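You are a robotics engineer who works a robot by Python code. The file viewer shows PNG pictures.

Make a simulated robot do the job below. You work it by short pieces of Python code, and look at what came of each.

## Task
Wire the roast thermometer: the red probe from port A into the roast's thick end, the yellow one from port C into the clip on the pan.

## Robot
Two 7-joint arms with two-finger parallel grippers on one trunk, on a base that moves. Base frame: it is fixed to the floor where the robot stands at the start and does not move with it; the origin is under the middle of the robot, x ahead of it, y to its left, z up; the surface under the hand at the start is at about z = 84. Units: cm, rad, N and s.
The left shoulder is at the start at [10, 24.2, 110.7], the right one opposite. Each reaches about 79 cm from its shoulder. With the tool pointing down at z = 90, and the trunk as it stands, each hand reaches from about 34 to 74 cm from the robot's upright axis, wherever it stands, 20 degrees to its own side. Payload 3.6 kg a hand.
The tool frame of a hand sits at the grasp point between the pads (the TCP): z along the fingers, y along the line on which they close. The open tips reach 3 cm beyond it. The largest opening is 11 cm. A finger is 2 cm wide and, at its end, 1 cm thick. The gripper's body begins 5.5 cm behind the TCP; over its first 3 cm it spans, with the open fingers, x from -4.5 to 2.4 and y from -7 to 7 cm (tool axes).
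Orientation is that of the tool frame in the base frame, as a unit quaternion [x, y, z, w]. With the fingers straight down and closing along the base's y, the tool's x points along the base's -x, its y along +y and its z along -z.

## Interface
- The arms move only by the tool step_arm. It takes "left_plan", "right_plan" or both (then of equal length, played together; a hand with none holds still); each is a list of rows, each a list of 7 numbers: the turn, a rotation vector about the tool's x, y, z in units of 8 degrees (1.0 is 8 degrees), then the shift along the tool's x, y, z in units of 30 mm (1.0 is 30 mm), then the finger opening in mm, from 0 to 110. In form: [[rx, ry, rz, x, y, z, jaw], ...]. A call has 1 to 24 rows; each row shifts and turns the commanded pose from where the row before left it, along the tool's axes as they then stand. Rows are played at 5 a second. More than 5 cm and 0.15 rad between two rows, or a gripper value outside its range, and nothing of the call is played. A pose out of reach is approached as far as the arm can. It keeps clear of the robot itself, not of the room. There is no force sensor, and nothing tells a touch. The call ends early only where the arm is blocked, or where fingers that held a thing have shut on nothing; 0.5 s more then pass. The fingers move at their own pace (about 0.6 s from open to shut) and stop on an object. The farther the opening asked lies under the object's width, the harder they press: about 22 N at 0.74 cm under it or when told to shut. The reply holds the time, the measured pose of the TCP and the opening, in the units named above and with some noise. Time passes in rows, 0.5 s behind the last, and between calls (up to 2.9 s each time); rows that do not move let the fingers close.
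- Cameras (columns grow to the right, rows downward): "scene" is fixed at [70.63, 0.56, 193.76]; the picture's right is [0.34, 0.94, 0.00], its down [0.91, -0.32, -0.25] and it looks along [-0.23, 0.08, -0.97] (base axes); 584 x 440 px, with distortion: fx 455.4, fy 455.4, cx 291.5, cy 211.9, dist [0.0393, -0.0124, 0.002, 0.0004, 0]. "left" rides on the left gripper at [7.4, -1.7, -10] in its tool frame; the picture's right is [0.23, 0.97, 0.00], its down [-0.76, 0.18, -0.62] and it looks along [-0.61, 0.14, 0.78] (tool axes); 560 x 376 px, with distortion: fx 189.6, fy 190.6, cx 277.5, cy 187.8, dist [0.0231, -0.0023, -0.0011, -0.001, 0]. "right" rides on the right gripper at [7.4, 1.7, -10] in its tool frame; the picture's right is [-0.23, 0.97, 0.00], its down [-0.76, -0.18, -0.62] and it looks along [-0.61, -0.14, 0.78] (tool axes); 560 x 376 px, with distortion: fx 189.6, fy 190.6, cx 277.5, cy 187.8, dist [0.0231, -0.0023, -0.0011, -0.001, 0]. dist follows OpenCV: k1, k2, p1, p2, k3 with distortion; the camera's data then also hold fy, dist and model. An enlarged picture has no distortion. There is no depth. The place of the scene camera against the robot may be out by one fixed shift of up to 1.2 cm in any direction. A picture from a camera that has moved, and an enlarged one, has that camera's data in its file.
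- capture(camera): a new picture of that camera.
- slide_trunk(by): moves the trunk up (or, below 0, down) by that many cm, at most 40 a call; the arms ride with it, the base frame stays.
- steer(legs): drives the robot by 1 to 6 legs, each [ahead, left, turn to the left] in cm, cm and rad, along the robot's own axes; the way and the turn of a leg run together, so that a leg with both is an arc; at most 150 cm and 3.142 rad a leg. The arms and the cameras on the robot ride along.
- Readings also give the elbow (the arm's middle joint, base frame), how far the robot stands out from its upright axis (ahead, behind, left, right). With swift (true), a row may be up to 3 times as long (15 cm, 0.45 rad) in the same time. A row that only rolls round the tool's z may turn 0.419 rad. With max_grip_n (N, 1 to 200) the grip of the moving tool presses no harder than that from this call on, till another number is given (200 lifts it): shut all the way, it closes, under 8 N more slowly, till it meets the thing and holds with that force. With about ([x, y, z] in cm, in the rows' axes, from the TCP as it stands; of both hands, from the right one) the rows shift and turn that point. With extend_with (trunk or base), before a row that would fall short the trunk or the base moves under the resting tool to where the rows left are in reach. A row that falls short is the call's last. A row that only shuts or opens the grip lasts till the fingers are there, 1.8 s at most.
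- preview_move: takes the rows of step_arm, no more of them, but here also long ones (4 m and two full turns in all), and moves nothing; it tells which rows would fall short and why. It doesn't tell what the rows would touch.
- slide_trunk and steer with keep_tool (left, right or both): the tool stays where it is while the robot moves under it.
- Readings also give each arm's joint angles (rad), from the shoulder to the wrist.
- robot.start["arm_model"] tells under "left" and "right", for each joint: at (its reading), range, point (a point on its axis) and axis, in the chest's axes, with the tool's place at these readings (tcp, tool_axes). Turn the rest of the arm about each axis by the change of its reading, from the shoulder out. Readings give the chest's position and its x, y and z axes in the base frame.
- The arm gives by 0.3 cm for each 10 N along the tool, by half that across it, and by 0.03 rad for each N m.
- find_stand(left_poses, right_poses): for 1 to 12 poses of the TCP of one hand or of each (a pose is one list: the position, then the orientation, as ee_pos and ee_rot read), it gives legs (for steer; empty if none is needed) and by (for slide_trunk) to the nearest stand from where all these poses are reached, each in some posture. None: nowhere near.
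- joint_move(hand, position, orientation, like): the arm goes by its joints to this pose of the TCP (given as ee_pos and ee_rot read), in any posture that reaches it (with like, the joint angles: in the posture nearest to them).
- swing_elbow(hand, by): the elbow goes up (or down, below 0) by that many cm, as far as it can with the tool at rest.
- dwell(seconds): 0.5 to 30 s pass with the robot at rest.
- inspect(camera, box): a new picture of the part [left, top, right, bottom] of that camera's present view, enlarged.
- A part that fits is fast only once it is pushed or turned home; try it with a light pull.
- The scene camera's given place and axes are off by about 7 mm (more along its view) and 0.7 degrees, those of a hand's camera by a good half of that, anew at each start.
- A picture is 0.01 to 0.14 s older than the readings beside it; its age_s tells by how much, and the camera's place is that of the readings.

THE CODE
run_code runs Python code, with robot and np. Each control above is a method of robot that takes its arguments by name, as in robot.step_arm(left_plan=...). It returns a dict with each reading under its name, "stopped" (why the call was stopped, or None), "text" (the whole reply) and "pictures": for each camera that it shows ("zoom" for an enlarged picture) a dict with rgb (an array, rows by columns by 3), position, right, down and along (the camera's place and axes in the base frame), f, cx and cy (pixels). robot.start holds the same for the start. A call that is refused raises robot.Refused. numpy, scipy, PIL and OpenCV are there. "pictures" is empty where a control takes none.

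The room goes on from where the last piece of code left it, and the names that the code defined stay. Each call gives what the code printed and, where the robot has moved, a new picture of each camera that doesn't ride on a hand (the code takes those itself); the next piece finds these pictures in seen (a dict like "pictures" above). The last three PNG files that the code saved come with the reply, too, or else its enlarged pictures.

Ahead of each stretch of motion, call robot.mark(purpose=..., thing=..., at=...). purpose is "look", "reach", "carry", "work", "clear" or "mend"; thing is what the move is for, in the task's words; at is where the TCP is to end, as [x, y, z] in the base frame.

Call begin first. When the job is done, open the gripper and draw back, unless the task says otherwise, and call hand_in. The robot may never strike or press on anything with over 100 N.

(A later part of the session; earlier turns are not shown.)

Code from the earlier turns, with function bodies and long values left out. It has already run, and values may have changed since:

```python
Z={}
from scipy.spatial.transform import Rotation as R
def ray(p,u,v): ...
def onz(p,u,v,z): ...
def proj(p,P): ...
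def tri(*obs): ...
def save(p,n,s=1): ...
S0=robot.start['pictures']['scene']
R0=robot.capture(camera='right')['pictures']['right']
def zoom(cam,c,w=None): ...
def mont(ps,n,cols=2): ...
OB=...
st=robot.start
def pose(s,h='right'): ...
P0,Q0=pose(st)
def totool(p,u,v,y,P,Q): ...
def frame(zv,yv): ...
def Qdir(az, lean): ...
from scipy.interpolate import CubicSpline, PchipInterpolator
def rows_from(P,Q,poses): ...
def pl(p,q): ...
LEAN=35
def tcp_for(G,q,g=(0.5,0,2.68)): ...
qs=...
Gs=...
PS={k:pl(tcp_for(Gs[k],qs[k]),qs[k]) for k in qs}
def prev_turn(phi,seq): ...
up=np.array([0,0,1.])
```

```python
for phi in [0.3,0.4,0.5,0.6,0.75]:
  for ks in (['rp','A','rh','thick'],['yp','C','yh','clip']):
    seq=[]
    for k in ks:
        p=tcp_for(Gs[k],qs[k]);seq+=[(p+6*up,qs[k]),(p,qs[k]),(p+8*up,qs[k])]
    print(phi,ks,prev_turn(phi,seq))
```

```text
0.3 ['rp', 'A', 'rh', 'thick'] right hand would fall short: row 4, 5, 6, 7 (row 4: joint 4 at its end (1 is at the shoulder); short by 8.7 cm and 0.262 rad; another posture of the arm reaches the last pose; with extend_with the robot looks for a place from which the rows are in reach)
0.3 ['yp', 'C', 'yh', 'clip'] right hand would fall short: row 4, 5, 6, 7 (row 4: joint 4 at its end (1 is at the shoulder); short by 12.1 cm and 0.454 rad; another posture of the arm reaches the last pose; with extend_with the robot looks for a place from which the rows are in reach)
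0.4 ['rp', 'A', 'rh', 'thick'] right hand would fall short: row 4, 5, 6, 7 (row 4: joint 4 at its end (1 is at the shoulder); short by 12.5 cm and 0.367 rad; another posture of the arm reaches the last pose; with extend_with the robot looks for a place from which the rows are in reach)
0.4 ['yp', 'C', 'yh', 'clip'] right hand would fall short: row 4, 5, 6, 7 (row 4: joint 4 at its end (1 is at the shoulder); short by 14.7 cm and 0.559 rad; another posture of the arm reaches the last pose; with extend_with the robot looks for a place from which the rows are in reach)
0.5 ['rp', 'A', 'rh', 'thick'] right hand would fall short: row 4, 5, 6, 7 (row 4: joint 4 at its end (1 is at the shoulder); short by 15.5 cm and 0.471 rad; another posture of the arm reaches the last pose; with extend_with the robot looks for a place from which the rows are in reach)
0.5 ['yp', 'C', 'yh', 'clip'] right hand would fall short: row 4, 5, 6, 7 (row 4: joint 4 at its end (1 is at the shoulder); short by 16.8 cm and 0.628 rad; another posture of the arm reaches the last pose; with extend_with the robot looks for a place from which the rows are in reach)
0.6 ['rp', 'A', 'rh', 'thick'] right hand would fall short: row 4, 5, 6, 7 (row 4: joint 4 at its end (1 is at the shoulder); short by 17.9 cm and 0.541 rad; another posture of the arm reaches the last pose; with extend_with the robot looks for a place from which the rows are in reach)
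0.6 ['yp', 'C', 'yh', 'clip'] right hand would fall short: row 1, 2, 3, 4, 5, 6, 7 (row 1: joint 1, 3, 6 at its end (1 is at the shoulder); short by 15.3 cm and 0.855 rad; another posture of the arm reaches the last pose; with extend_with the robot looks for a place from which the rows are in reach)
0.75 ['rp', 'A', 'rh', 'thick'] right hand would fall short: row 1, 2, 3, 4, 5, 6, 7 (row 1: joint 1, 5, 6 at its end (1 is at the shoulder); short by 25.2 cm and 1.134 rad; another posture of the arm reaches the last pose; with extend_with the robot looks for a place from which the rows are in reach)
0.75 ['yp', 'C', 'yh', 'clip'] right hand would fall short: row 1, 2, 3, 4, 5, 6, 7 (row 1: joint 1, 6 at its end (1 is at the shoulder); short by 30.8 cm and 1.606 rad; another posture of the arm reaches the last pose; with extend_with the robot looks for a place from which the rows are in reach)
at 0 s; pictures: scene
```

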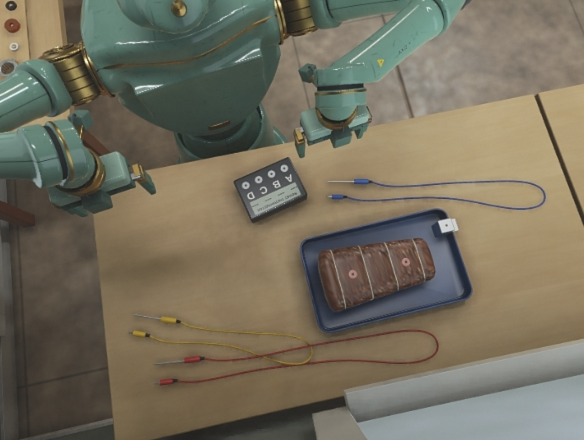

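```python
for phi in [0.35,0.45]:
 for az in [105,120,135]:
  qs['A']=qs['C']=Qdir(az,90-LEAN);qs['thick']=Qdir(77,90-LEAN);qs['clip']=Qdir(60,90-LEAN)
  for ks in (['rp','A','rh','thick'],['yp','C','yh','clip']):
    seq=[]
    for k in ks:
        p=tcp_for(Gs[k],qs[k]);seq+=[(p+6*up,qs[k]),(p,qs[k]),(p+8*up,qs[k])]
    print(phi,az,ks,prev_turn(phi,seq))
AM=robot.start['arm_model']
def fk(q,h='right'):
    m=AM[h];Rm=R.identity();t=np.zeros(3);pts=[]
    for i in range(7):
        a=np.array(m['axis'][i]);p=np.array(m['point'][i]);pts.append(Rm.apply(p)+t)
        r=R.from_rotvec(a/np.linalg.norm(a)*(q[i]-m['at'][i]))
        t=Rm.apply(p-r.apply(p))+t;Rm=Rm*r
    return Rm.apply(m['tcp'])+t,Rm*R.from_matrix(np.array(m['tool_axes']).T),pts
for q4 in [0.035,0.2,0.4,0.6,0.8,2.3,2.51]:
    q=list(AM['right']['at']);q[3]=q4;pts=fk(q)[2];print(q4,np.linalg.norm(pts[5]-pts[1]))
for phi in [0.3,0.35,0.4,0.45]:
    sh=R.from_euler('z',phi).apply([10,-24.2,110.7]);qs['A']=qs['C']=Qdir(120,90-LEAN)
    print(phi,{k:round(float(np.linalg.norm(tcp_for(Gs[k],qs[k])+qs[k].apply([0,0,-19])-sh)),1) for k in qs})
```

```text
0.35 105 ['rp', 'A', 'rh', 'thick'] every row is in reach
0.35 105 ['yp', 'C', 'yh', 'clip'] right hand would fall short: row 4, 6 (row 4: joint 4 at its end (1 is at the shoulder); short by 1.9 cm and 0.07 rad; another posture of the arm reaches the last pose; with extend_with the robot looks for a place from which the rows are in reach)
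0.35 120 ['rp', 'A', 'rh', 'thick'] every row is in reach
0.35 120 ['yp', 'C', 'yh', 'clip'] every row is in reach
0.35 135 ['rp', 'A', 'rh', 'thick'] every row is in reach
0.35 135 ['yp', 'C', 'yh', 'clip'] every row is in reach
0.45 105 ['rp', 'A', 'rh', 'thick'] right hand would fall short: row 4, 5, 6 (row 4: joint 4 at its end (1 is at the shoulder); short by 2.3 cm and 0.07 rad; another posture of the arm reaches the last pose; with extend_with the robot looks for a place from which the rows are in reach)
0.45 105 ['yp', 'C', 'yh', 'clip'] right hand would fall short: row 4, 5, 6, 7 (row 4: joint 4 at its end (1 is at the shoulder); short by 7.4 cm and 0.297 rad; another posture of the arm reaches the last pose; with extend_with the robot looks for a place from which the rows are in reach)
0.45 120 ['rp', 'A', 'rh', 'thick'] every row is in reach
0.45 120 ['yp', 'C', 'yh', 'clip'] every row is in reach
0.45 135 ['rp', 'A', 'rh', 'thick'] every row is in reach
0.45 135 ['yp', 'C', 'yh', 'clip'] every row is in reach
0.035 60.09369283552215
0.2 60.283930087456525
0.4 59.965693696275515
0.6 59.04926043224493
0.8 57.54383273184952
2.3 29.91476468926531
2.51 24.28727833564048
0.3 {'rp': 58.8, 'rh': 57.0, 'yp': 49.9, 'yh': 49.5, 'A': 33.0, 'C': 30.6, 'thick': 48.0, 'clip': 58.4}
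0.35 {'rp': 57.8, 'rh': 55.9, 'yp': 48.9, 'yh': 48.4, 'A': 31.8, 'C': 29.5, 'thick': 46.7, 'clip': 57.1}
0.4 {'rp': 56.8, 'rh': 54.8, 'yp': 48.1, 'yh': 47.4, 'A': 30.5, 'C': 28.3, 'thick': 45.5, 'clip': 55.8}
0.45 {'rp': 55.9, 'rh': 53.8, 'yp': 47.2, 'yh': 46.5, 'A': 29.3, 'C': 27.3, 'thick': 44.3, 'clip': 54.5}
at 0 s; pictures: scene
```

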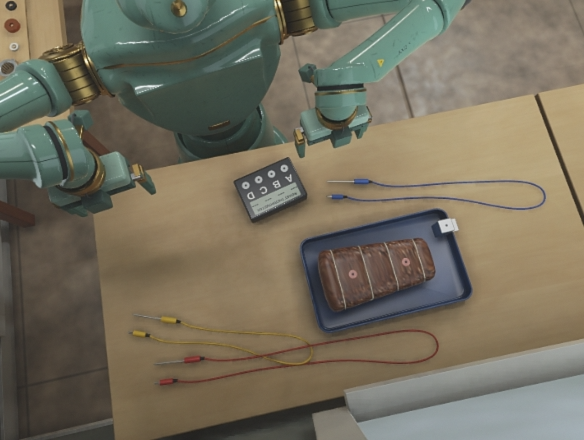

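```python
robot.mark(purpose='reach',thing="red probe's plug",at=[45.4,-3.6,119.5])
st=robot.steer(legs=[[0,0,0.38]])
print(st['text'])
L1=robot.capture(camera='left')['pictures']['left']
R1=robot.capture(camera='right')['pictures']['right']
save(L1,'a',2);save(R1,'b',2)
for h,p in (('left',L1),('right',R1)):
    P,Q=pose(st,h);print('cam in tool',Q.inv().apply(p['position']-P),[Q.inv().apply(p[k]) for k in ['right','down','along']])
```

```text
clock: 1.6
left_ee_pos: [30.21, 33.16, 111.5]
left_ee_rot: [-0.188, 0.982, 0.0, 0.0]
left_opening: 11.01
left_joint angles: [2.606, 0.822, -1.848, 2.04, 2.859, -2.0, 1.826]
left_elbow: [8.11, 51.85, 127.33]
right_ee_pos: [45.39, -3.76, 119.45]
right_ee_rot: [-0.188, 0.982, 0.0, 0.0]
right_opening: 11.02
right_joint angles: [2.566, 0.763, -1.616, 1.812, -1.82, 2.426, -2.92]
right_elbow: [41.94, -30.13, 127.63]
trunk travel left (down, up): [-22.4, 53.9]
robot x, y, heading: [0.21, -0.49, 0.376]
stands out: [46.2, 30.2, 51.9, 50.2]
chest position: [7.56, 2.92, 111.12]
chest axes: [[0.906, 0.359, -0.2241], [-0.3683, 0.9297, 0.0004], [0.2085, 0.0821, 0.9746]]
cam in tool [ 7.55  -1.723 -9.99 ] [array([0.228, 0.974, 0.001]), array([-0.763,  0.179, -0.621]), array([-0.605,  0.141,  0.783])]
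cam in tool [  7.43   1.64 -10.17] [array([-0.228,  0.974,  0.   ]), array([-0.762, -0.179, -0.622]), array([-0.605, -0.142,  0.783])]
at 2 s; pictures: scene, a.png, b.png
```

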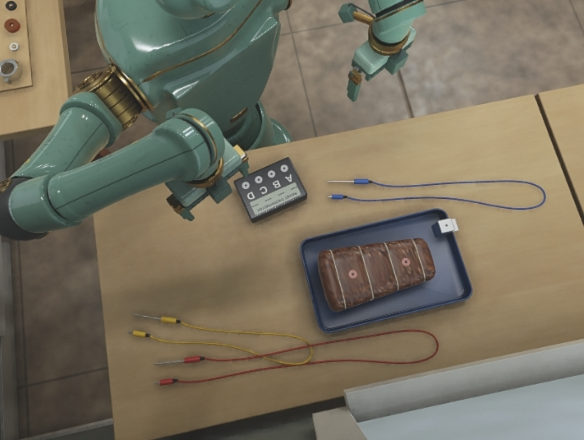

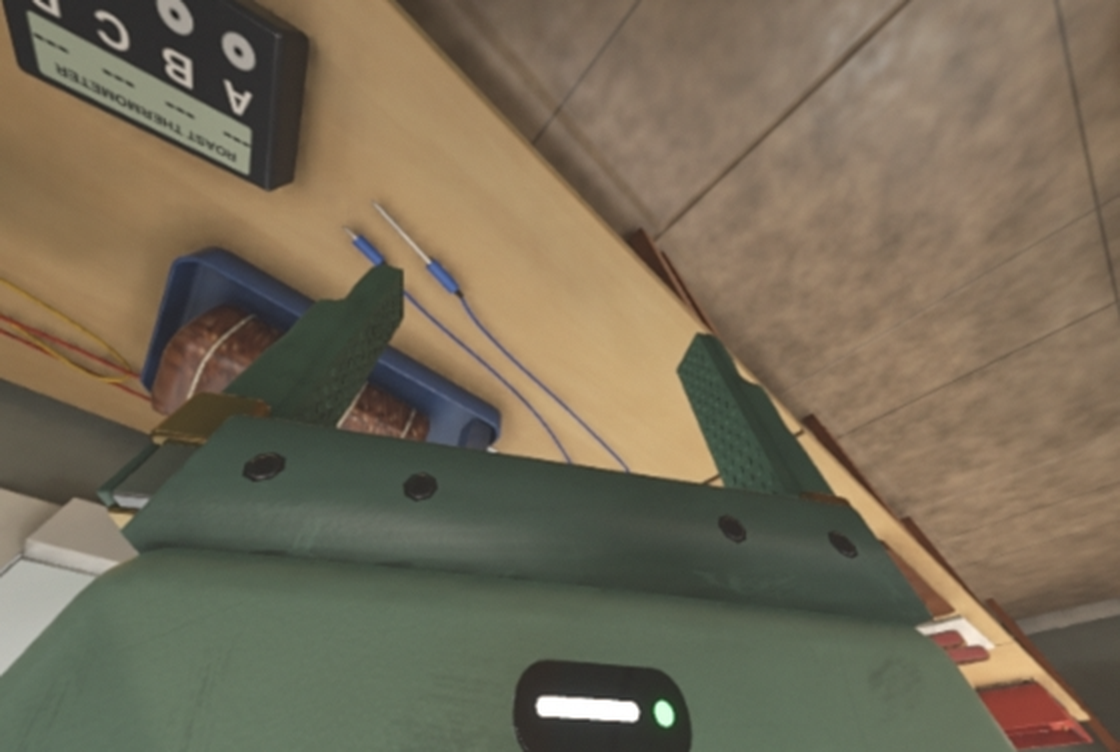

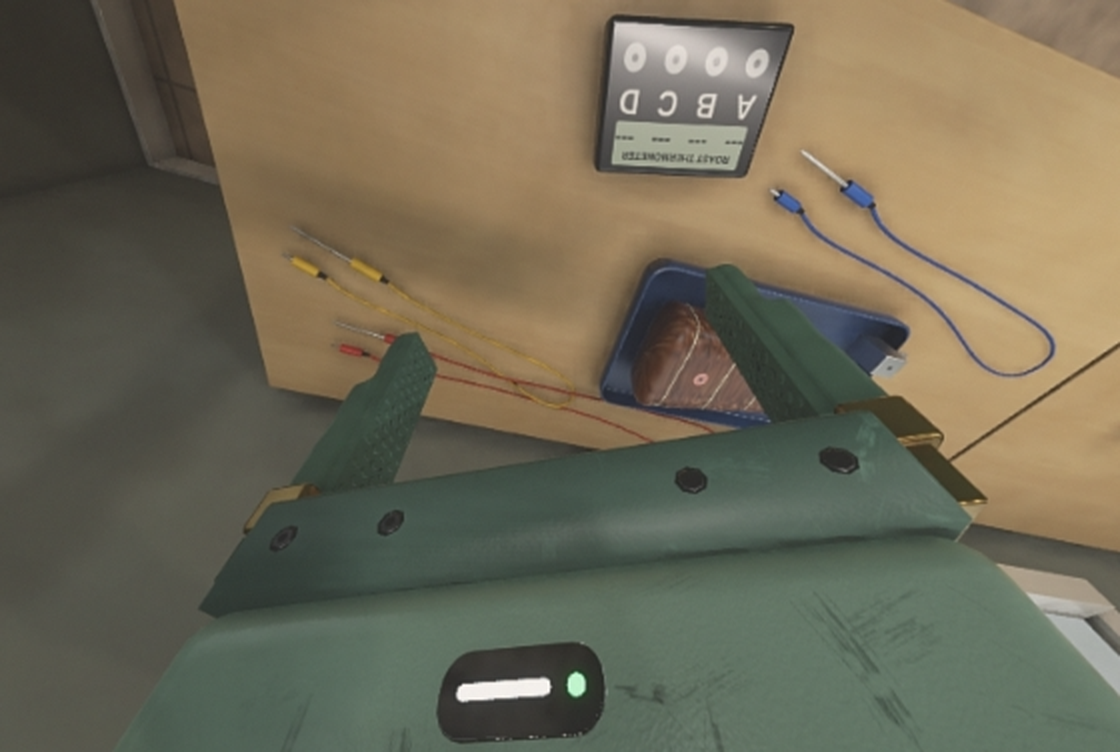

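```python
Z['R1box']=zoom('right',(346,45),110)
Z['R1tips']=zoom('right',(175,145),110)
Z['R1thick']=zoom('right',(345,185))
Z['R1clip']=zoom('right',(440,180))
Z['R1blue']=zoom('right',(410,92))
Z['L1box']=zoom('left',(105,30))
Z['L1blue']=zoom('left',(200,125))
Z['sblue']=zoom('scene',(350,190))
mont([Z['R1box'],Z['R1tips'],Z['R1thick'],Z['R1clip']],'a')
mont([Z['R1blue'],Z['L1box'],Z['L1blue'],Z['sblue']],'b')
```

```text
at 2 s; pictures: a.png, b.png
```

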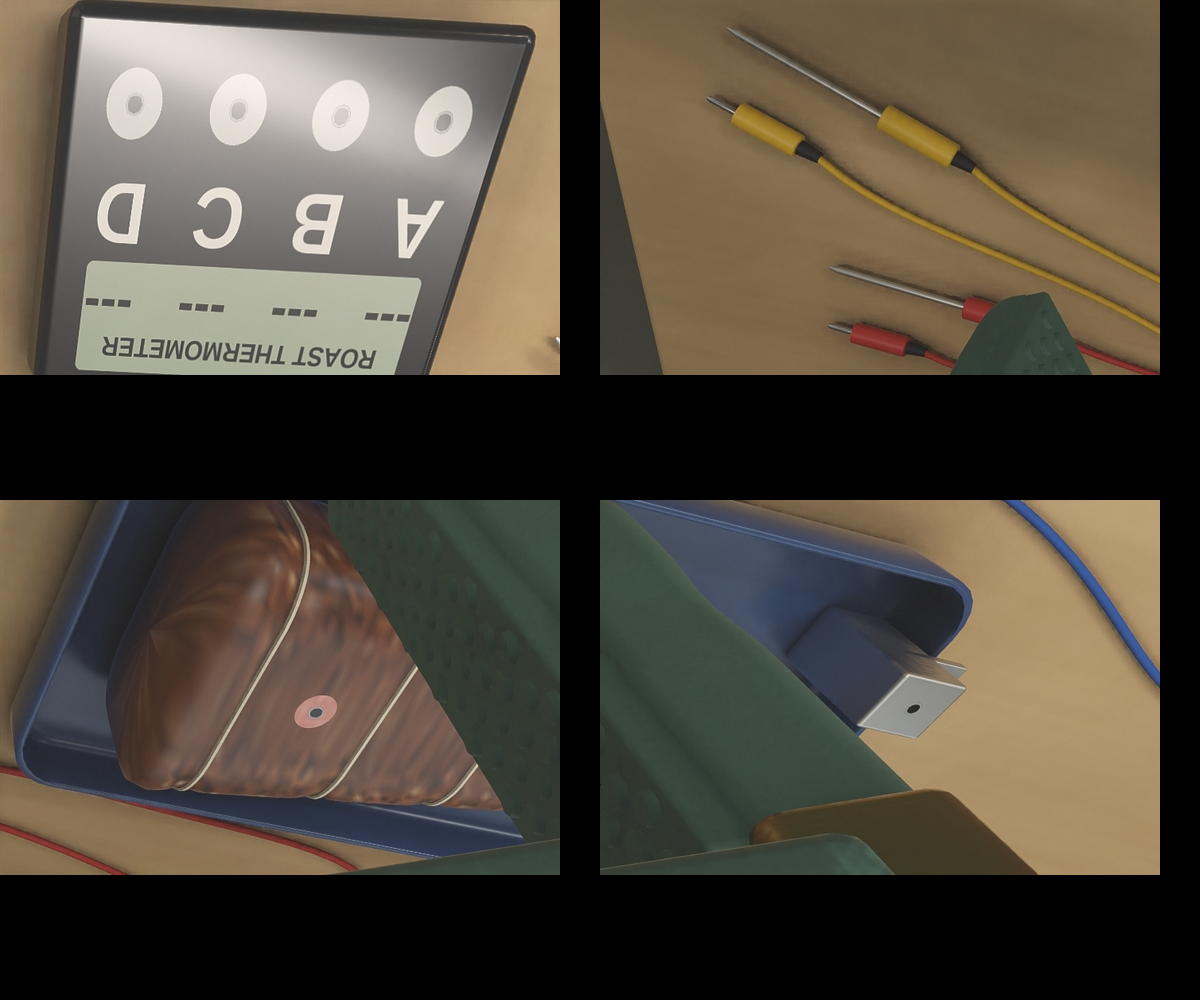

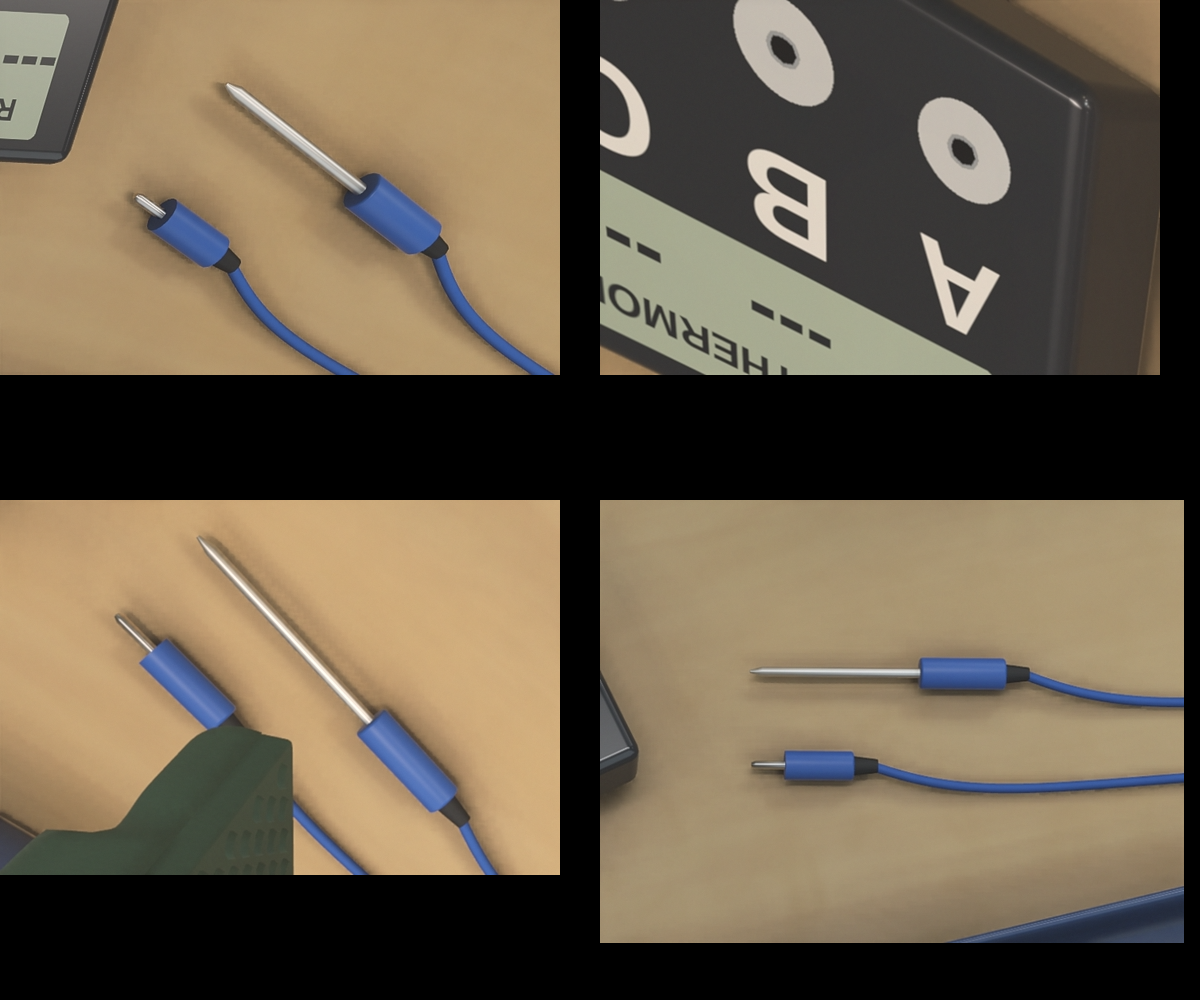

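```python
from scipy.optimize import least_squares
def add(cam,p,**kw):
    for k,(u,v) in kw.items(): OB.setdefault(k,[]).append((cam,p,u,v))
add('right',Z['R1box'],A=(443,121.3),B=(340.8,115.7),C=(238.3,109.8),D=(134.3,103.7))
add('right',Z['R1tips'],ytip=(126,28),yptip=(107,97),rtip=(229,267.5),rptip=(228,325.3),yb=(374,168.5),ypb=(220.5,158),rpb=(325,352.3))
add('right',Z['R1thick'],thick=(315.5,212))
add('right',Z['R1clip'],clip=(313,208))
add('right',Z['R1blue'],btip=(226,85),bptip=(137,196))
add('left',Z['L1box'],A=(363.5,151),B=(183.5,50.5))
add('left',Z['L1blue'],btip=(198,37),bptip=(116.5,115))
add('scene',Z['sblue'],btip=(150,171.5),bptip=(151,264.5))
def camR(p): return R.from_matrix(np.c_[p['right'],p['down'],p['along']])
MOUNT={'right':(np.array([7.4,1.7,-10.]),R.from_matrix(np.c_[[-0.2272,0.9738,0],[-0.7618,-0.1778,-0.6228],[-0.6065,-0.1415,0.7824]])),
       'left':(np.array([7.4,-1.7,-10.]),R.from_matrix(np.c_[[0.2272,0.9738,0],[-0.7618,0.1778,-0.6228],[-0.6065,0.1415,0.7824]]))}
def toolpose(p,h='right'):
    t,r=MOUNT[h];Q=camR(p)*r.inv();return np.array(p['position'])-Q.apply(t),Q
def corr(p,x):
    Rc=camR(p);M=(Rc*R.from_rotvec(x[3:6])).as_matrix();q=dict(p)
    q['position']=np.array(p['position'])+Rc.apply(x[:3]);q['right'],q['down'],q['along']=M.T;return q
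FING=[(Z['Rf1'],341.2,27.8,1,-5.51),(Z['Rf1'],387.8,114.8,-1,-5.51),(Z['Rf2'],165.2,43.8,1,5.51),(Z['Rf2'],164.2,151.8,-1,5.51)]
CAL={c:np.zeros(6) for c in ['scene','left','right']};LM={}
SAMEZ=[(['A','B','C','D'],0.01),(['ytip','yptip','rtip','rptip','yb','ypb','rb','rpb','btip','bptip'],0.08)]
def skey(c,p): return (c,)+tuple(np.round(p['position'],1))
def BA(verbose=True,sp=0.03,sr=0.0007):
    global CAL,LM,STN,FG
    names=[k for k in OB if len(OB[k])>=2];cams=['scene','left','right']
    sts=sorted({skey(o[0],o[1]) for k in names for o in OB[k] if o[0]!='scene'})
    x0=np.r_[np.concatenate([CAL[c] for c in cams]),[0.95,2.95,0],np.zeros(6*len(sts)),np.concatenate([LM[k] if k in LM else tri(*[o[1:4] for o in OB[k]])[0] for k in names])]
    n0=21+6*len(sts)
    def f(x,show=False):
        res=[];C={c:x[6*i:6*i+6] for i,c in enumerate(cams)};cache={}
        for i,k in enumerate(names):
            X=x[n0+3*i:n0+3*i+3];rr=[]
            for o in OB[k]:
                c,p,u,v=o[:4]
                if id(p) not in cache:
                    e=C[c].copy()
                    if c!='scene': j=sts.index(skey(c,p));e=e+x[21+6*j:27+6*j]
                    cache[id(p)]=corr(p,e)
                d=proj(cache[id(p)],X)-[u,v];s=0.6 if k in('A','B','C','D','thick','thin','clip') else 1.2
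                s=max(s,0.015*p['f']/np.linalg.norm(X-p['position']))
                res+=list(d/s);rr.append(round(float(np.linalg.norm(d)),1))
            if show: print(k,X,SD[n0+3*i:n0+3*i+3],rr)
        for ks,s in SAMEZ:
            z=np.array([x[n0+3*names.index(k)+2] for k in ks if k in names]);res+=list((z-z.mean())/s)
        for p,u,v,sx,y in FING:
            P,Q=toolpose(p);d=proj(corr(p,C['right']),P+Q.apply([sx*x[18],y+np.sign(y)*x[20],x[19]]))-[u,v];res+=list(d/2)
            if show: print('finger',d)
        res+=[(x[18]-0.97)/0.05,(x[19]-2.97)/0.06,x[20]/0.05]
        res+=list(C['scene'][:3]/0.8)+list(C['scene'][3:]/0.01)
        for c in cams[1:]: res+=list(C[c][:3]/0.3)+list(C[c][3:]/0.006)
        for j in range(len(sts)): res+=list(x[21+6*j:24+6*j]/sp)+list(x[24+6*j:27+6*j]/sr)
        return np.array(res)
    s=least_squares(f,x0,x_scale='jac');x=s.x;SD=np.sqrt(np.diag(np.linalg.inv(s.jac.T@s.jac)))
    CAL={c:x[6*i:6*i+6] for i,c in enumerate(cams)};LM.update({k:x[n0+3*i:n0+3*i+3] for i,k in enumerate(names)})
    STN={k:x[21+6*j:27+6*j] for j,k in enumerate(sts)};FG=x[18:21]
    if verbose:
        f(x,True);print(CAL,FG,'cost',2*s.cost,len(s.fun)-len(x));print('sd right',SD[12:18])
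        for k in STN: print(k[0],np.array(k[1:]),STN[k][:3],STN[k][3:]*1000)
BA()
```

```text
A [35.221 11.479 88.308] [0.099 0.089 0.207] [0.3, 0.4, 0.2, 0.3]
B [35.58   8.108 88.309] [0.098 0.08  0.208] [0.4, 0.2, 0.2, 0.4]
C [35.924  4.726 88.308] [0.098 0.071 0.208] [0.2, 0.1, 0.2, 0.3]
D [36.273  1.341 88.304] [0.098 0.063 0.208] [0.2, 0.4, 0.4, 0.1]
thick [64.791 17.245 92.702] [0.177 0.129 0.197] [0.2, 0.6, 0.2, 0.1]
thin [66.038 29.575 91.37 ] [0.187 0.172 0.21 ] [0.1, 0.0, 0.1]
clip [61.276 41.863 90.304] [0.178 0.213 0.212] [0.2, 0.2, 0.1]
ytip [ 56.076 -32.882  84.837] [0.18  0.118 0.227] [0.6, 0.1, 0.6]
yptip [ 59.576 -34.708  84.787] [0.195 0.126 0.226] [0.5, 0.7, 0.2]
rtip [ 68.292 -30.989  84.803] [0.225 0.12  0.223] [0.0, 1.0, 0.9]
rptip [ 72.174 -31.826  84.798] [0.241 0.126 0.223] [0.3, 0.7, 0.5]
yb [ 61.463 -22.713  84.827] [0.193 0.092 0.224] [0.3, 0.6, 0.6]
ypb [ 62.022 -30.131  84.8  ] [0.2   0.113 0.225] [0.1, 0.7, 0.8]
rb [ 70.825 -19.782  84.83 ] [0.23  0.1   0.224] [0.3, 0.3]
rpb [ 73.343 -26.817  84.798] [0.242 0.114 0.222] [0.4, 0.4, 0.7]
btip [40.696 20.508 84.815] [0.12  0.125 0.219] [0.6, 0.6, 0.1]
bptip [44.421 19.192 84.819] [0.128 0.123 0.22 ] [1.2, 0.8, 0.9]
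finger [-0.104 -1.751]
finger [ 0.29  -1.557]
finger [0.507 1.45 ]
finger [0.075 1.348]
{'scene': array([ 0.656,  0.209,  0.903, -0.005, -0.004, -0.005]), 'left': array([-0.167, -0.157,  0.097,  0.   ,  0.005, -0.003]), 'right': array([-0.175, -0.144, -0.018, -0.002,  0.001,  0.003])} [0.963 2.954 0.027] cost 32.00701818000178 81
sd right [0.035 0.057 0.118 0.003 0.002 0.002]
left [ 23.8  28.8 121.5] [0.017 0.016 0.015] [-0.511  0.326  0.139]
left [ 32.8  18.1 121.6] [-0.019 -0.018 -0.014] [ 0.512 -0.257 -0.178]
right [ 33.6 -18.6 129.5] [ 0.021 -0.    -0.037] [0.338 0.579 0.378]
right [ 37.9  -5.  129.6] [-0.034  0.001  0.034] [-0.413 -0.619 -0.599]
at 2 s; pictures: none, as the robot has not moved
```

```python
def now():
    global RC
    RC=robot.capture(camera='right')['pictures']['right'];return toolpose(RC)
def path(P,Q,j0,wps,vmax=4.2,wmax=0.135,ramp=3,g=None,nmin=1):
    """smooth path through waypoints [(p,q,jaw)], eased at both ends"""
    g=np.zeros(3) if g is None else np.array(g,float)
    qq=[Q]+[w[1] for w in wps];ps=np.array([P]+[w[0] for w in wps],float);js=np.array([j0]+[w[2] for w in wps],float)
    ps=ps+np.array([q.apply(g) for q in qq])
    d=[max(np.linalg.norm(ps[i+1]-ps[i])/vmax,(qq[i].inv()*qq[i+1]).magnitude()/wmax,1e-3) for i in range(len(wps))]
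    t=np.r_[0,np.cumsum(d)];qa=np.array([q.as_quat() for q in qq])
    for i in range(1,len(qa)):
        if qa[i]@qa[i-1]<0: qa[i]*=-1
    fp=PchipInterpolator(t,ps);fq=PchipInterpolator(t,qa);fj=PchipInterpolator(t,js)
    tt=np.linspace(0,t[-1],600);qr=R.from_quat(fq(tt));pp=fp(tt)-qr.apply(g)
    ds=np.maximum(np.linalg.norm(np.diff(pp,axis=0),axis=1)/vmax,(qr[:-1].inv()*qr[1:]).magnitude()/wmax)+1e-9
    s=np.r_[0,np.cumsum(ds)];n=nmin
    while True:
        k=np.arange(n);w=np.minimum(1,np.minimum(k+1,n-k)/ramp)
        if w.sum()>=s[-1]: break
        n+=1
    ti=np.interp(np.cumsum(w)/w.sum()*s[-1],s,tt)
    return [(fp(x)-R.from_quat(fq(x)).apply(g),R.from_quat(fq(x)),float(np.clip(fj(x),0,110))) for x in ti]
JAW=110.
def brief(s):
    print('t',s['clock'],'stopped',s['stopped'],'pos',s['right_ee_pos'],'open',s['right_opening'],'q',s['right_joint angles'],'elbow',s['right_elbow'],'chest',s['chest position'])
def go(wps,dry=False,extra={},**kw):
    global st,JAW,P,Q
    P,Q=now();ps=path(P,Q,JAW,wps,**kw);rows=rows_from(P,Q,ps)
    if dry:
        sub=ps if len(ps)<=24 else [ps[int(round(i))] for i in np.linspace(0,len(ps)-1,24)]
        t=robot.preview_move(right_plan=rows_from(P,Q,sub))['text'];print(len(rows),'rows;',t);return 'every row' in t
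    for i in range(0,len(rows),24):
        st=robot.step_arm(right_plan=rows[i:i+24],**extra);brief(st)
        if st['stopped']: print(st['text']);break
    JAW=wps[-1][2];P,Q=now()
    print('at',P,'err',P-wps[-1][0],'rot err mrad',(Q*wps[-1][1].inv()).as_rotvec()*1000)
    return not st['stopped']
def grasp_pose(tip,back,s,zc):
    a=np.array(back)-tip;a[2]=0;a/=np.linalg.norm(a);q=Qdir(np.degrees(np.arctan2(a[1],a[0])),-LEAN)
    c=np.array(tip)+a*s;c[2]=zc
    return c-q.apply([1,0,3]),q
pg,qg=grasp_pose(LM['rptip'],LM['rpb'],1.35+2.2,84.25)
pre=pg+np.array([0,0,4.5]);print(pg)
W=[(pre+[-3,3,7],qg,40),(pre,qg,34)]
if go(W,dry=True):
    robot.mark(purpose='reach',thing="red probe's plug",at=[float(x) for x in pre])
    go(W)
    save(RC,'a',2)
    Z['R2rp']=zoom('right',proj(corr(RC,CAL['right']),(LM['rptip']+LM['rpb'])/2));save(Z['R2rp'],'b',2)
```

```text
[ 73.186 -27.491  87.281]
23 rows; every row is in reach
t 7.6 stopped None pos [73.09, -27.32, 91.6] open 3.32 q [1.941, 0.681, -2.119, 0.799, -2.368, 2.115, -1.625] elbow [48.58, -25.83, 113.07] chest [7.55, 2.95, 111.13]
at [ 73.317 -27.579  91.771] err [ 0.131 -0.087 -0.01 ] rot err mrad [ 1.739 -2.803 -1.587]
at 8 s; pictures: scene, a.png, b.png
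```

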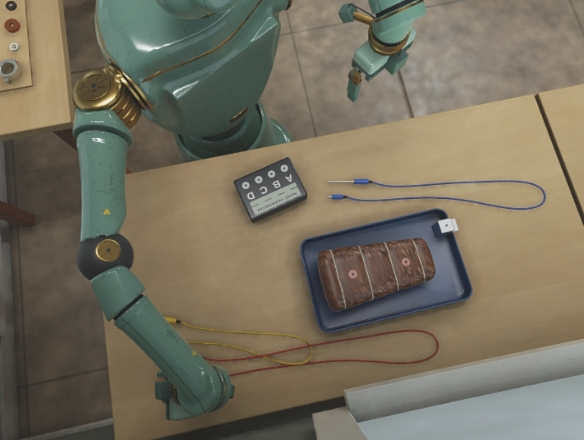

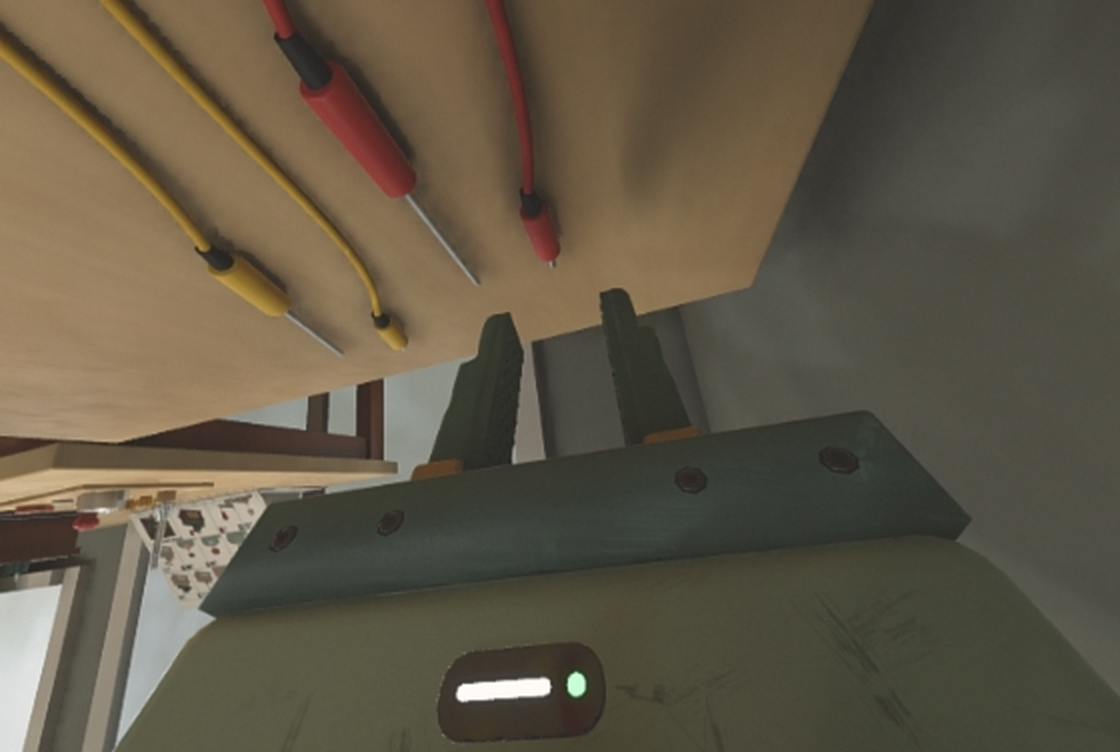

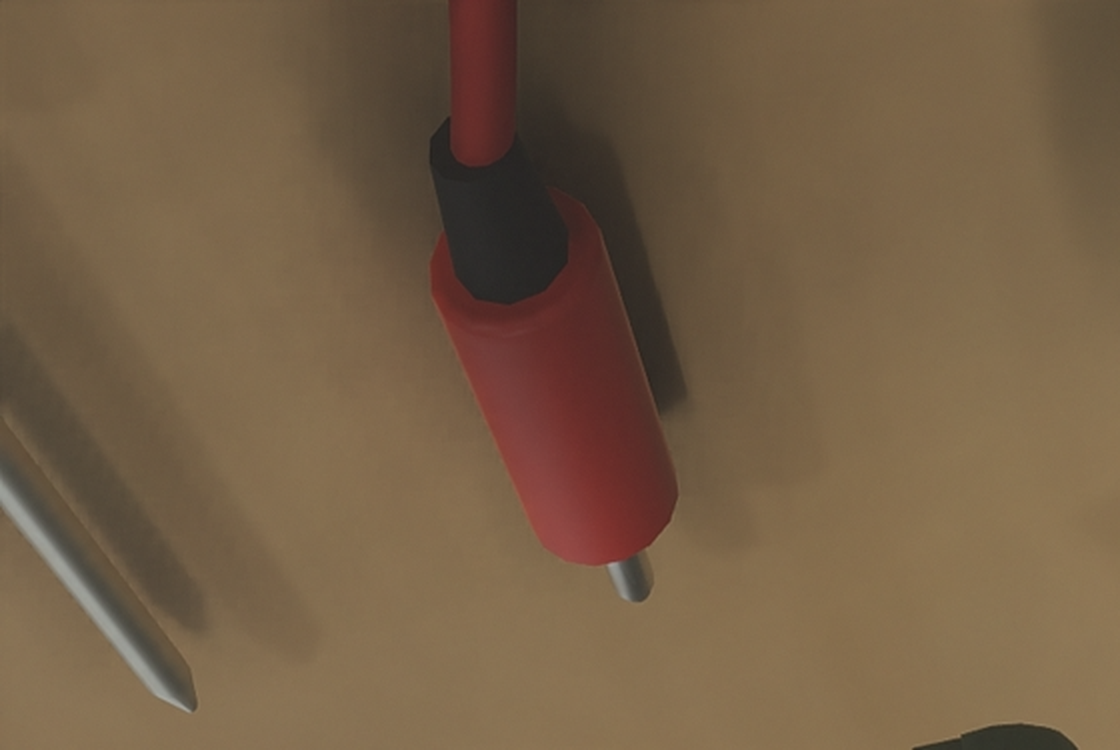

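```python
Z['R2y']=zoom('right',(165,160),110)
Z['R2r']=zoom('right',(175,55),150)
Z['R2f']=zoom('right',(280,170))
mont([Z['R2y'],Z['R2r'],Z['R2f']],'a')
print(RC['position'],Z['R2y']['position'],Z['R2f']['position'])
def fkb(s):
    p,q,_=fk(s['right_joint angles']);C=np.array(s['chest axes']).T
    return C@p+s['chest position'],R.from_matrix(C)*q
print(fkb(st)[0],fkb(robot.start)[0],(fkb(st)[1]*Q.inv()).as_rotvec(),(pose(st)[1]*Q.inv()).as_rotvec())
print(st['text'])
for z,ks in (('R2rp',['rptip','rpb','rtip']),('R2y',['ytip','yptip','ypb','yb']),('R2r',['rb'])):
    for k in ks: print(z,k,proj(corr(Z[z],CAL['right']),LM[k]))
```

```text
[ 77.66 -16.49  95.75] [ 77.66 -16.49  95.75] [ 77.66 -16.49  95.75]
[ 73.156 -27.511  91.664] [ 40.715 -20.032 119.49 ] [ 0.001 -0.001 -0.001] [-0. -0. -0.]
clock: 7.6
left_ee_pos: [30.23, 33.18, 111.49]
left_ee_rot: [-0.188, 0.982, 0.0, 0.0]
left_opening: 11.01
left_joint angles: [2.606, 0.822, -1.848, 2.04, 2.859, -2.0, 1.826]
left_elbow: [8.11, 51.85, 127.33]
right_ee_pos: [73.09, -27.32, 91.6]
right_ee_rot: [0.748, 0.592, -0.234, 0.187]
right_opening: 3.32
right_joint angles: [1.941, 0.681, -2.119, 0.799, -2.368, 2.115, -1.625]
right_elbow: [48.58, -25.83, 113.07]
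right joints allow a turn about the tool's z of: [4.712, -1.396]
trunk travel left (down, up): [-22.4, 53.9]
robot x, y, heading: [0.21, -0.49, 0.376]
stands out: [70.2, 30.2, 52.0, 56.0]
chest position: [7.55, 2.95, 111.13]
chest axes: [[0.9064, 0.3581, -0.224], [-0.3674, 0.9301, 0.0001], [0.2084, 0.0823, 0.9746]]
R2rp rptip [316.798 285.452]
R2rp rpb [235.864  54.144]
R2rp rtip [ 89.706 340.467]
R2y ytip [303.647 272.235]
R2y yptip [459.152 254.877]
R2y ypb [384.335 164.377]
R2y yb [-56.154  -6.349]
R2r rb [141.173  15.234]
at 8 s; pictures: a.png
```

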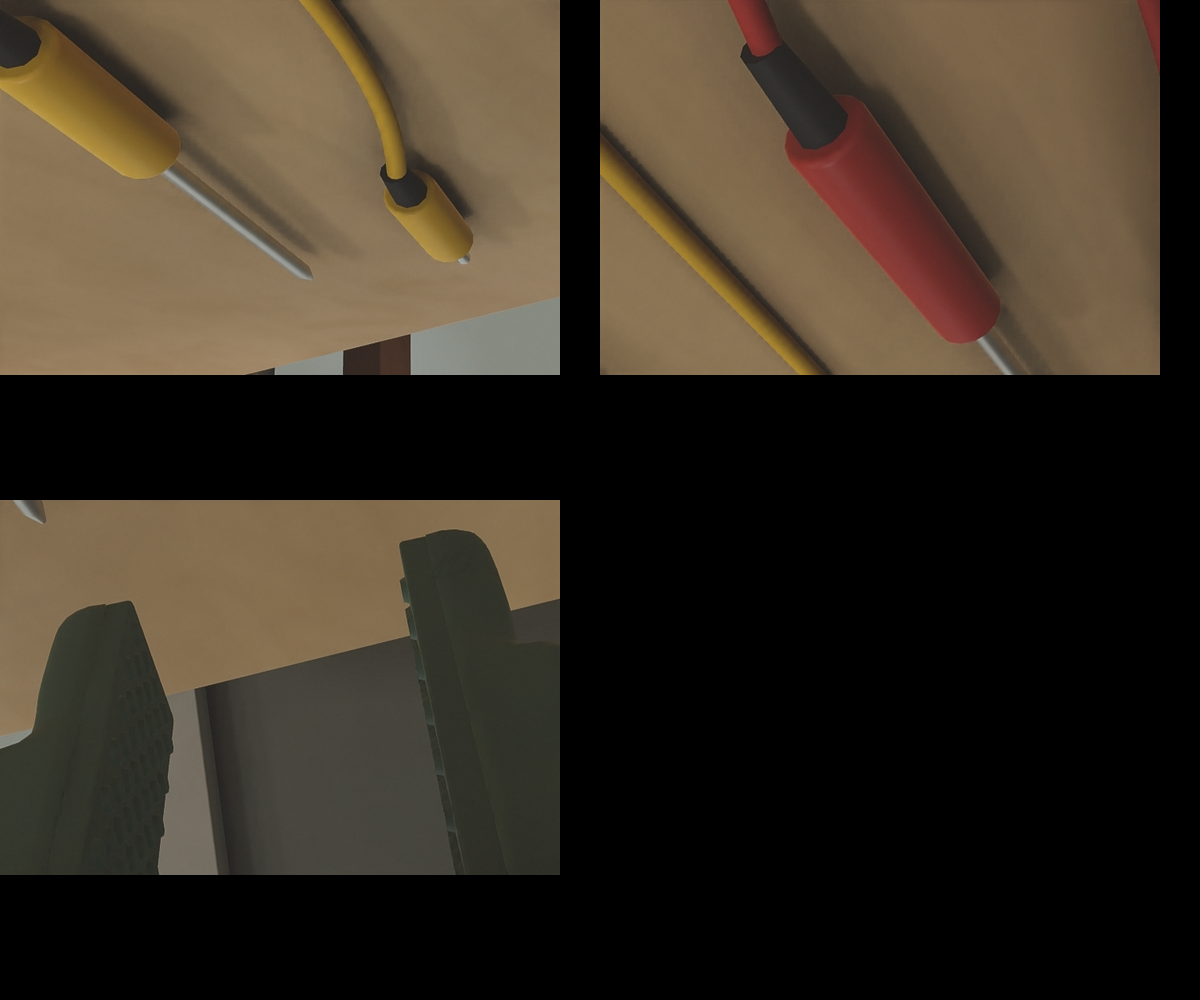

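```python
add('right',Z['R2rp'],rptip=(318.5,295),rpb=(238,71.5),rtip=(96.5,354))
add('right',Z['R2y'],ytip=(312,278.5),yptip=(466.5,261.5),ypb=(394,174))
add('right',Z['R2r'],rb=(160,44))
st1={'right_joint angles':[2.566, 0.763, -1.616, 1.812, -1.82, 2.426, -2.92],'chest position':[7.56, 2.92, 111.12],'chest axes':[[0.906, 0.359, -0.2241], [-0.3683, 0.9297, 0.0004], [0.2085, 0.0821, 0.9746]],'right_ee_pos':[45.39, -3.76, 119.45],'right_ee_rot':[-0.188, 0.982, 0.0, 0.0]}
def best(s,p):
    a=[fkb(s),pose(s),toolpose(p)]
    return np.average([x[0] for x in a],axis=0,weights=[1.3,1,1]),R.concatenate([x[1] for x in a]).mean()
def repose(p,P,Q):
    t,r=MOUNT['right'];p.setdefault('raw',{k:p[k] for k in ['position','right','down','along']})
    p['position']=P+Q.apply(t);p['right'],p['down'],p['along']=(Q*r).as_matrix().T;return p
for s,ks in ((robot.start,['Rroast','Rtips','Rbox','Rf1','Rf2']),(st1,['R1box','R1tips','R1thick','R1clip','R1blue']),(st,['R2rp','R2y','R2r','R2f'])):
    print([x[0] for x in (fkb(s),pose(s),toolpose(Z[ks[0]]))])
    b=best(s,Z[ks[0]])
    for k in ks: repose(Z[k],*b)
P,Q=b
FING+=[(Z['R2f'],131.5,100,1,-1.67),(Z['R2f'],174,219,-1,-1.67),(Z['R2f'],399.5,41.5,1,1.67)]
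BA(sp=0.07,sr=0.001)
def stn(p,c='right'):
    return corr(p,CAL[c]+(STN.get(skey(c,p),0) if c!='scene' else 0))
Pe,Qe=toolpose(corr(Z['R2rp'],STN[skey('right',Z['R2rp'])]));print(P,Pe)
```

```text
[array([ 40.715, -20.032, 119.49 ]), array([ 40.81, -20.19, 119.54]), array([ 40.944, -20.303, 119.534])]
[array([ 45.284,  -3.801, 119.502]), array([ 45.39,  -3.76, 119.45]), array([ 45.374,  -3.837, 119.611])]
[array([ 73.156, -27.511,  91.664]), array([ 73.09, -27.32,  91.6 ]), array([ 73.317, -27.579,  91.771])]
A [35.179 11.523 88.316] [0.087 0.082 0.104] [0.4, 0.2, 0.0, 0.3]
B [35.525  8.15  88.32 ] [0.083 0.078 0.105] [0.4, 0.2, 0.1, 0.4]
C [35.854  4.774 88.32 ] [0.079 0.073 0.105] [0.2, 0.2, 0.2, 0.2]
D [36.189  1.391 88.316] [0.076 0.069 0.105] [0.1, 0.3, 0.2, 0.2]
thick [64.786 17.191 92.608] [0.095 0.086 0.119] [0.2, 0.4, 0.1, 0.1]
thin [66.084 29.515 91.245] [0.115 0.106 0.134] [0.0, 0.0, 0.0]
clip [61.362 41.827 90.173] [0.133 0.129 0.146] [0.2, 0.2, 0.0]
ytip [ 55.861 -32.939  84.809] [0.071 0.073 0.101] [0.5, 0.1, 0.7, 0.1]
yptip [ 59.364 -34.792  84.764] [0.071 0.079 0.101] [0.2, 0.7, 0.3, 0.3]
rtip [ 68.09  -31.1    84.809] [0.069 0.086 0.098] [0.4, 1.3, 0.7, 0.5]
rptip [ 71.968 -31.935  84.737] [0.068 0.094 0.1  ] [0.4, 0.0, 0.9, 0.5]
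yb [ 61.289 -22.779  84.798] [0.075 0.076 0.116] [0.2, 0.6, 0.6]
ypb [ 61.827 -30.222  84.789] [0.071 0.075 0.098] [0.3, 0.4, 1.3, 0.5]
rb [ 70.671 -19.883  84.789] [0.075 0.073 0.104] [0.4, 0.3, 0.0]
rpb [ 73.147 -26.914  84.747] [0.067 0.09  0.102] [0.6, 0.6, 0.9, 0.4]
btip [40.687 20.527 84.783] [0.102 0.098 0.111] [0.5, 0.4, 0.2]
bptip [44.407 19.196 84.788] [0.1   0.095 0.112] [0.9, 0.5, 0.8]
finger [-0.4  -1.05]
finger [ 0.176 -1.287]
finger [ 0.272 -0.032]
finger [ 0.442 -0.182]
finger [ 0.436 -0.102]
finger [0.347 0.828]
finger [-0.9    0.815]
{'scene': array([ 0.812,  0.371,  0.911, -0.003, -0.005, -0.   ]), 'left': array([-0.08 , -0.093,  0.161,  0.002,  0.002, -0.001]), 'right': array([-0.102, -0.112, -0.085, -0.001, -0.003,  0.004])} [0.965 2.957 0.06 ] cost 24.460668369971774 101
sd right [0.03  0.047 0.072 0.002 0.002 0.002]
left [ 23.8  28.8 121.5] [0.032 0.053 0.027] [-0.563  0.153  0.155]
left [ 32.8  18.1 121.6] [-0.036 -0.058 -0.019] [ 0.618 -0.091 -0.171]
right [ 33.4 -18.5 129.5] [-0.006  0.016 -0.021] [-0.134  0.072 -0.019]
right [ 37.8  -4.9 129.5] [-0.019 -0.001  0.026] [-0.079 -0.009 -0.241]
right [ 77.5 -16.4  95.7] [-0.002  0.011 -0.007] [ 0.065 -0.228  0.227]
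[ 73.185 -27.474  91.677] [ 73.18  -27.468  91.688]
at 8 s; pictures: none, as the robot has not moved
```

```python
P,Q=Pe,Qe
def go(wps,dry=False,extra={},tail=[],**kw):
    """P,Q: the commanded pose as tracked; Pm,Qm: the averaged reading"""
    global st,JAW,P,Q,Pm,Qm,RC
    ps=(path(P,Q,JAW,wps,**kw) if wps else [])+list(tail);rows=rows_from(P,Q,ps)
    if dry:
        sub=ps if len(ps)<=24 else [ps[int(round(i))] for i in np.linspace(0,len(ps)-1,24)]
        t=robot.preview_move(right_plan=rows_from(P,Q,sub))['text'];print(len(rows),'rows;',t);return 'every row' in t
    for i in range(0,len(rows),24):
        st=robot.step_arm(right_plan=rows[i:i+24],**extra);brief(st)
        if st['stopped']: print(st['text']);break
    RC=robot.capture(camera='right')['pictures']['right'];Pm,Qm=best(st,RC);repose(RC,Pm,Qm)
    P,Q,JAW=np.array(ps[-1][0]),ps[-1][1],ps[-1][2]
    print('at',Pm,'err',Pm-P,'rot err mrad',(Qm*Q.inv()).as_rotvec()*1000,'| each',[x[0]-P for x in (fkb(st),pose(st),toolpose(RC['raw']))])
    if st['stopped']: P,Q=Pm,Qm
    return not st['stopped']
def rz(X,w=None):
    return repose(zoom('right',proj(corr(RC,CAL['right']),X),w),Pm,Qm)
def sz(X,w=None): return zoom('scene',proj(corr(S0,CAL['scene']),X),w)
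def lz(X,w=None): return zoom('left',proj(corr(L1,CAL['left']),X),w)
def mk(purpose,thing,at): robot.mark(purpose=purpose,thing=thing,at=[round(float(x),2) for x in at])
pg,qg=grasp_pose(LM['rptip'],LM['rpb'],1.35+2.2,84.22)
mk('reach',"red probe's plug",pg)
go([(pg,qg,26)],vmax=1.8,ramp=2,tail=[(pg,qg,0)])
Z['R3']=rz((LM['rptip']+LM['rpb'])/2);save(RC,'a',2);save(Z['R3'],'b',2)
for k in ['rptip','rpb']: print(k,proj(corr(Z['R3'],CAL['right']),LM[k]),Qm.inv().apply(LM[k]-Pm))
```

```text
t 9.3 stopped None pos [72.92, -27.44, 87.07] open 1.08 q [1.817, 0.679, -2.018, 0.768, -2.41, 2.059, -1.574] elbow [48.76, -25.81, 109.95] chest [7.55, 2.95, 111.14]
at [ 72.99  -27.536  87.212] err [ 0.004  0.065 -0.039] rot err mrad [-1.144  1.158 -0.398] | each [array([-0.057,  0.059,  0.021]), array([-0.066,  0.161, -0.181]), array([ 0.153, -0.024,  0.025])]
rptip [307.659 251.667] [-2.273  0.015  4.621]
rpb [237.465  97.624] [1.942 0.012 1.649]
at 9 s; pictures: scene, a.png, b.png
```

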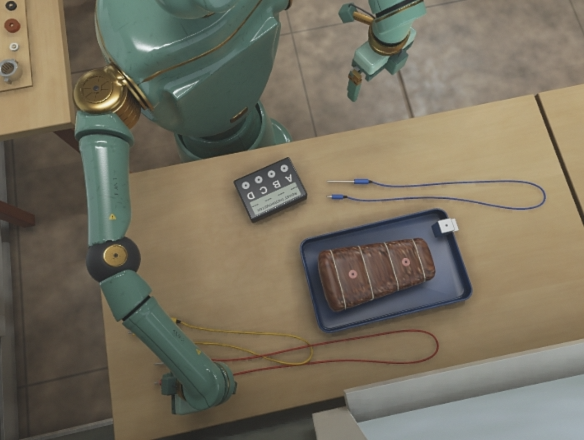

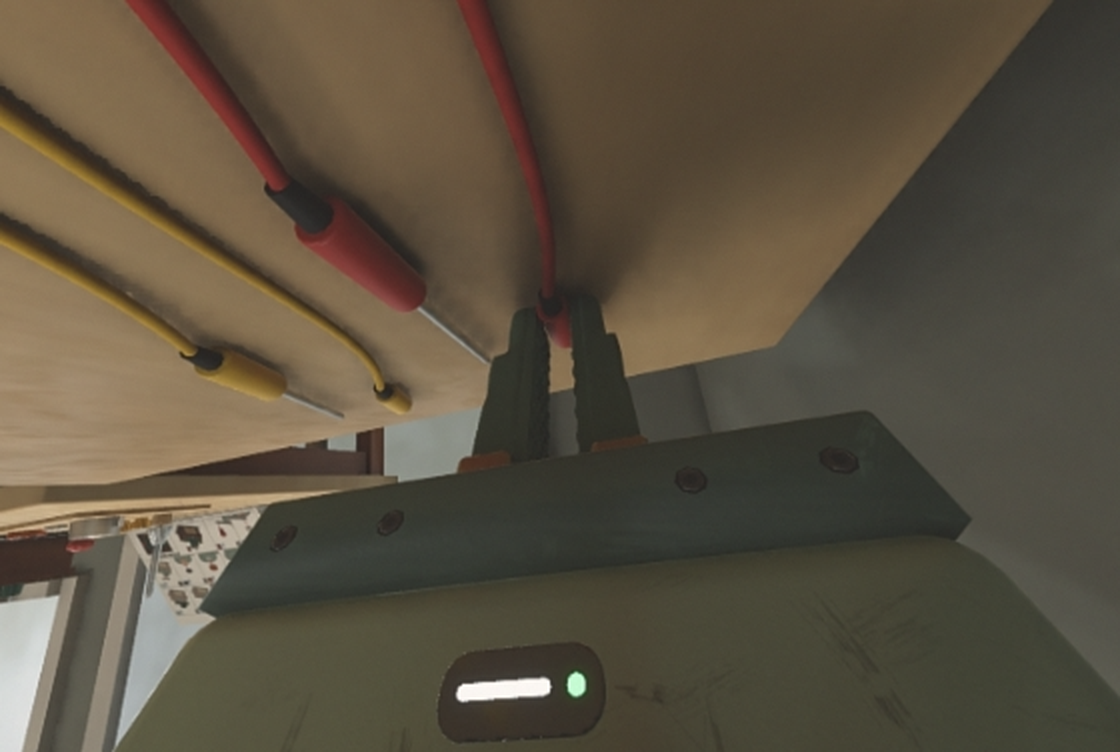

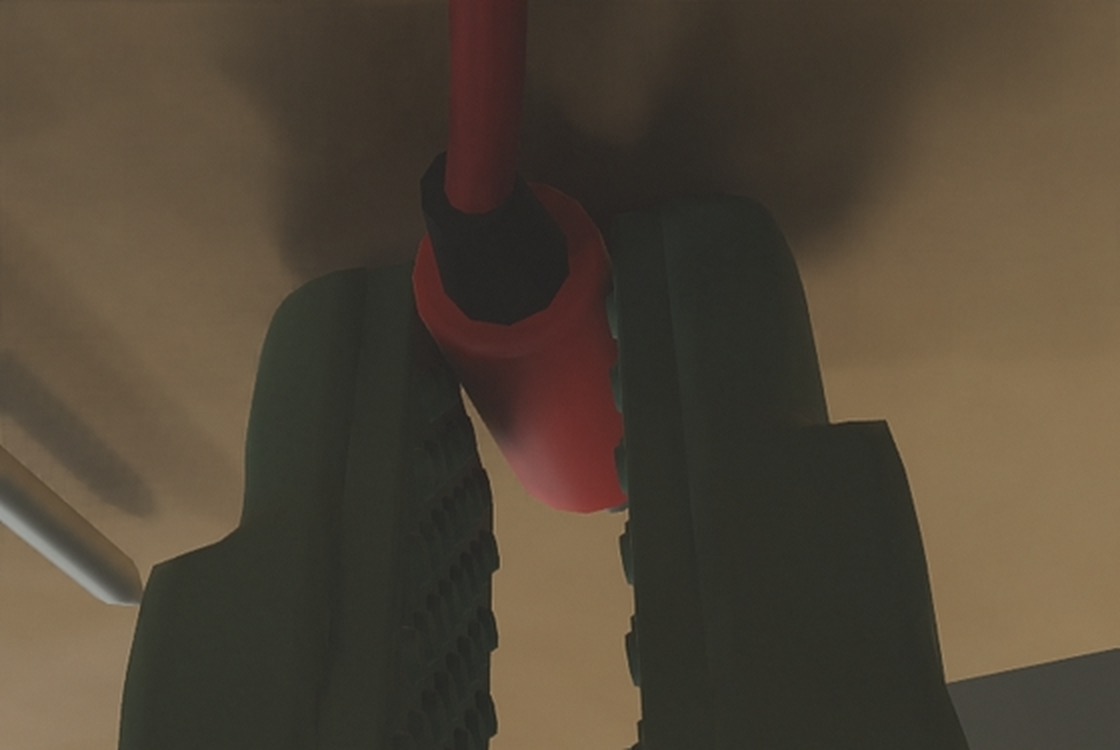

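```python
TIP=Qm.inv().apply(LM['rptip']-Pm);BACK=Qm.inv().apply(LM['rpb']-Pm)
def wp(tip,q,j=0): return (np.array(tip,float)-q.apply(TIP),q,j)
qA=Qdir(118,90-LEAN)
W=[wp([70.5,-29.5,90],Qdir(78,-27)),wp([54,-10,94],Qdir(97,15)),wp(LM['A']+[1.5,-1.7,4.5],Qdir(116,52)),wp(LM['A']+[0,0,1.2],qA)]
if go(W,dry=True,g=TIP,vmax=3.6):
    mk('carry',"red probe's plug to port A",W[-1][0])
    go(W,g=TIP,vmax=3.6)
    Z['R4']=rz(LM['A']+[0,0,2]);Z['L4']=lz(LM['A']+[0,0,1]);Z['S4']=sz(LM['A']+[0,0,2])
    save(Z['R4'],'a',2);save(Z['L4'],'b',2);save(Z['S4'],'c',2)
    for c,z in (('right','R4'),('left','L4'),('scene','S4')):
        print(z,[proj(stn(Z[z],c),X)*2 for X in (LM['A'],Pm+Qm.apply(TIP),Pm+Qm.apply(BACK))])
```

```text
19 rows; every row is in reach
t 13.5 stopped None pos [36.16, 9.26, 94.03] open 1.08 q [1.407, 0.935, -1.353, 2.309, -1.625, 0.887, -0.742] elbow [45.02, -33.53, 103.33] chest [7.55, 2.96, 111.11]
at [36.207  9.168 94.079] err [-0.124 -0.157  0.05 ] rot err mrad [0.532 4.17  0.226] | each [array([-0.101, -0.15 ,  0.067]), array([-0.171, -0.065,  0.002]), array([-0.108, -0.257,  0.078])]
R4 [array([601.184, 458.81 ]), array([555.094, 419.76 ]), array([415.049, 112.432])]
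L4 [array([610.085, 304.434]), array([520.144, 275.846]), array([126.238, 256.396])]
S4 [array([590.79 , 474.916]), array([579.765, 449.673]), array([573.182, 358.548])]
at 14 s; pictures: scene, a.png, b.png, c.png
```

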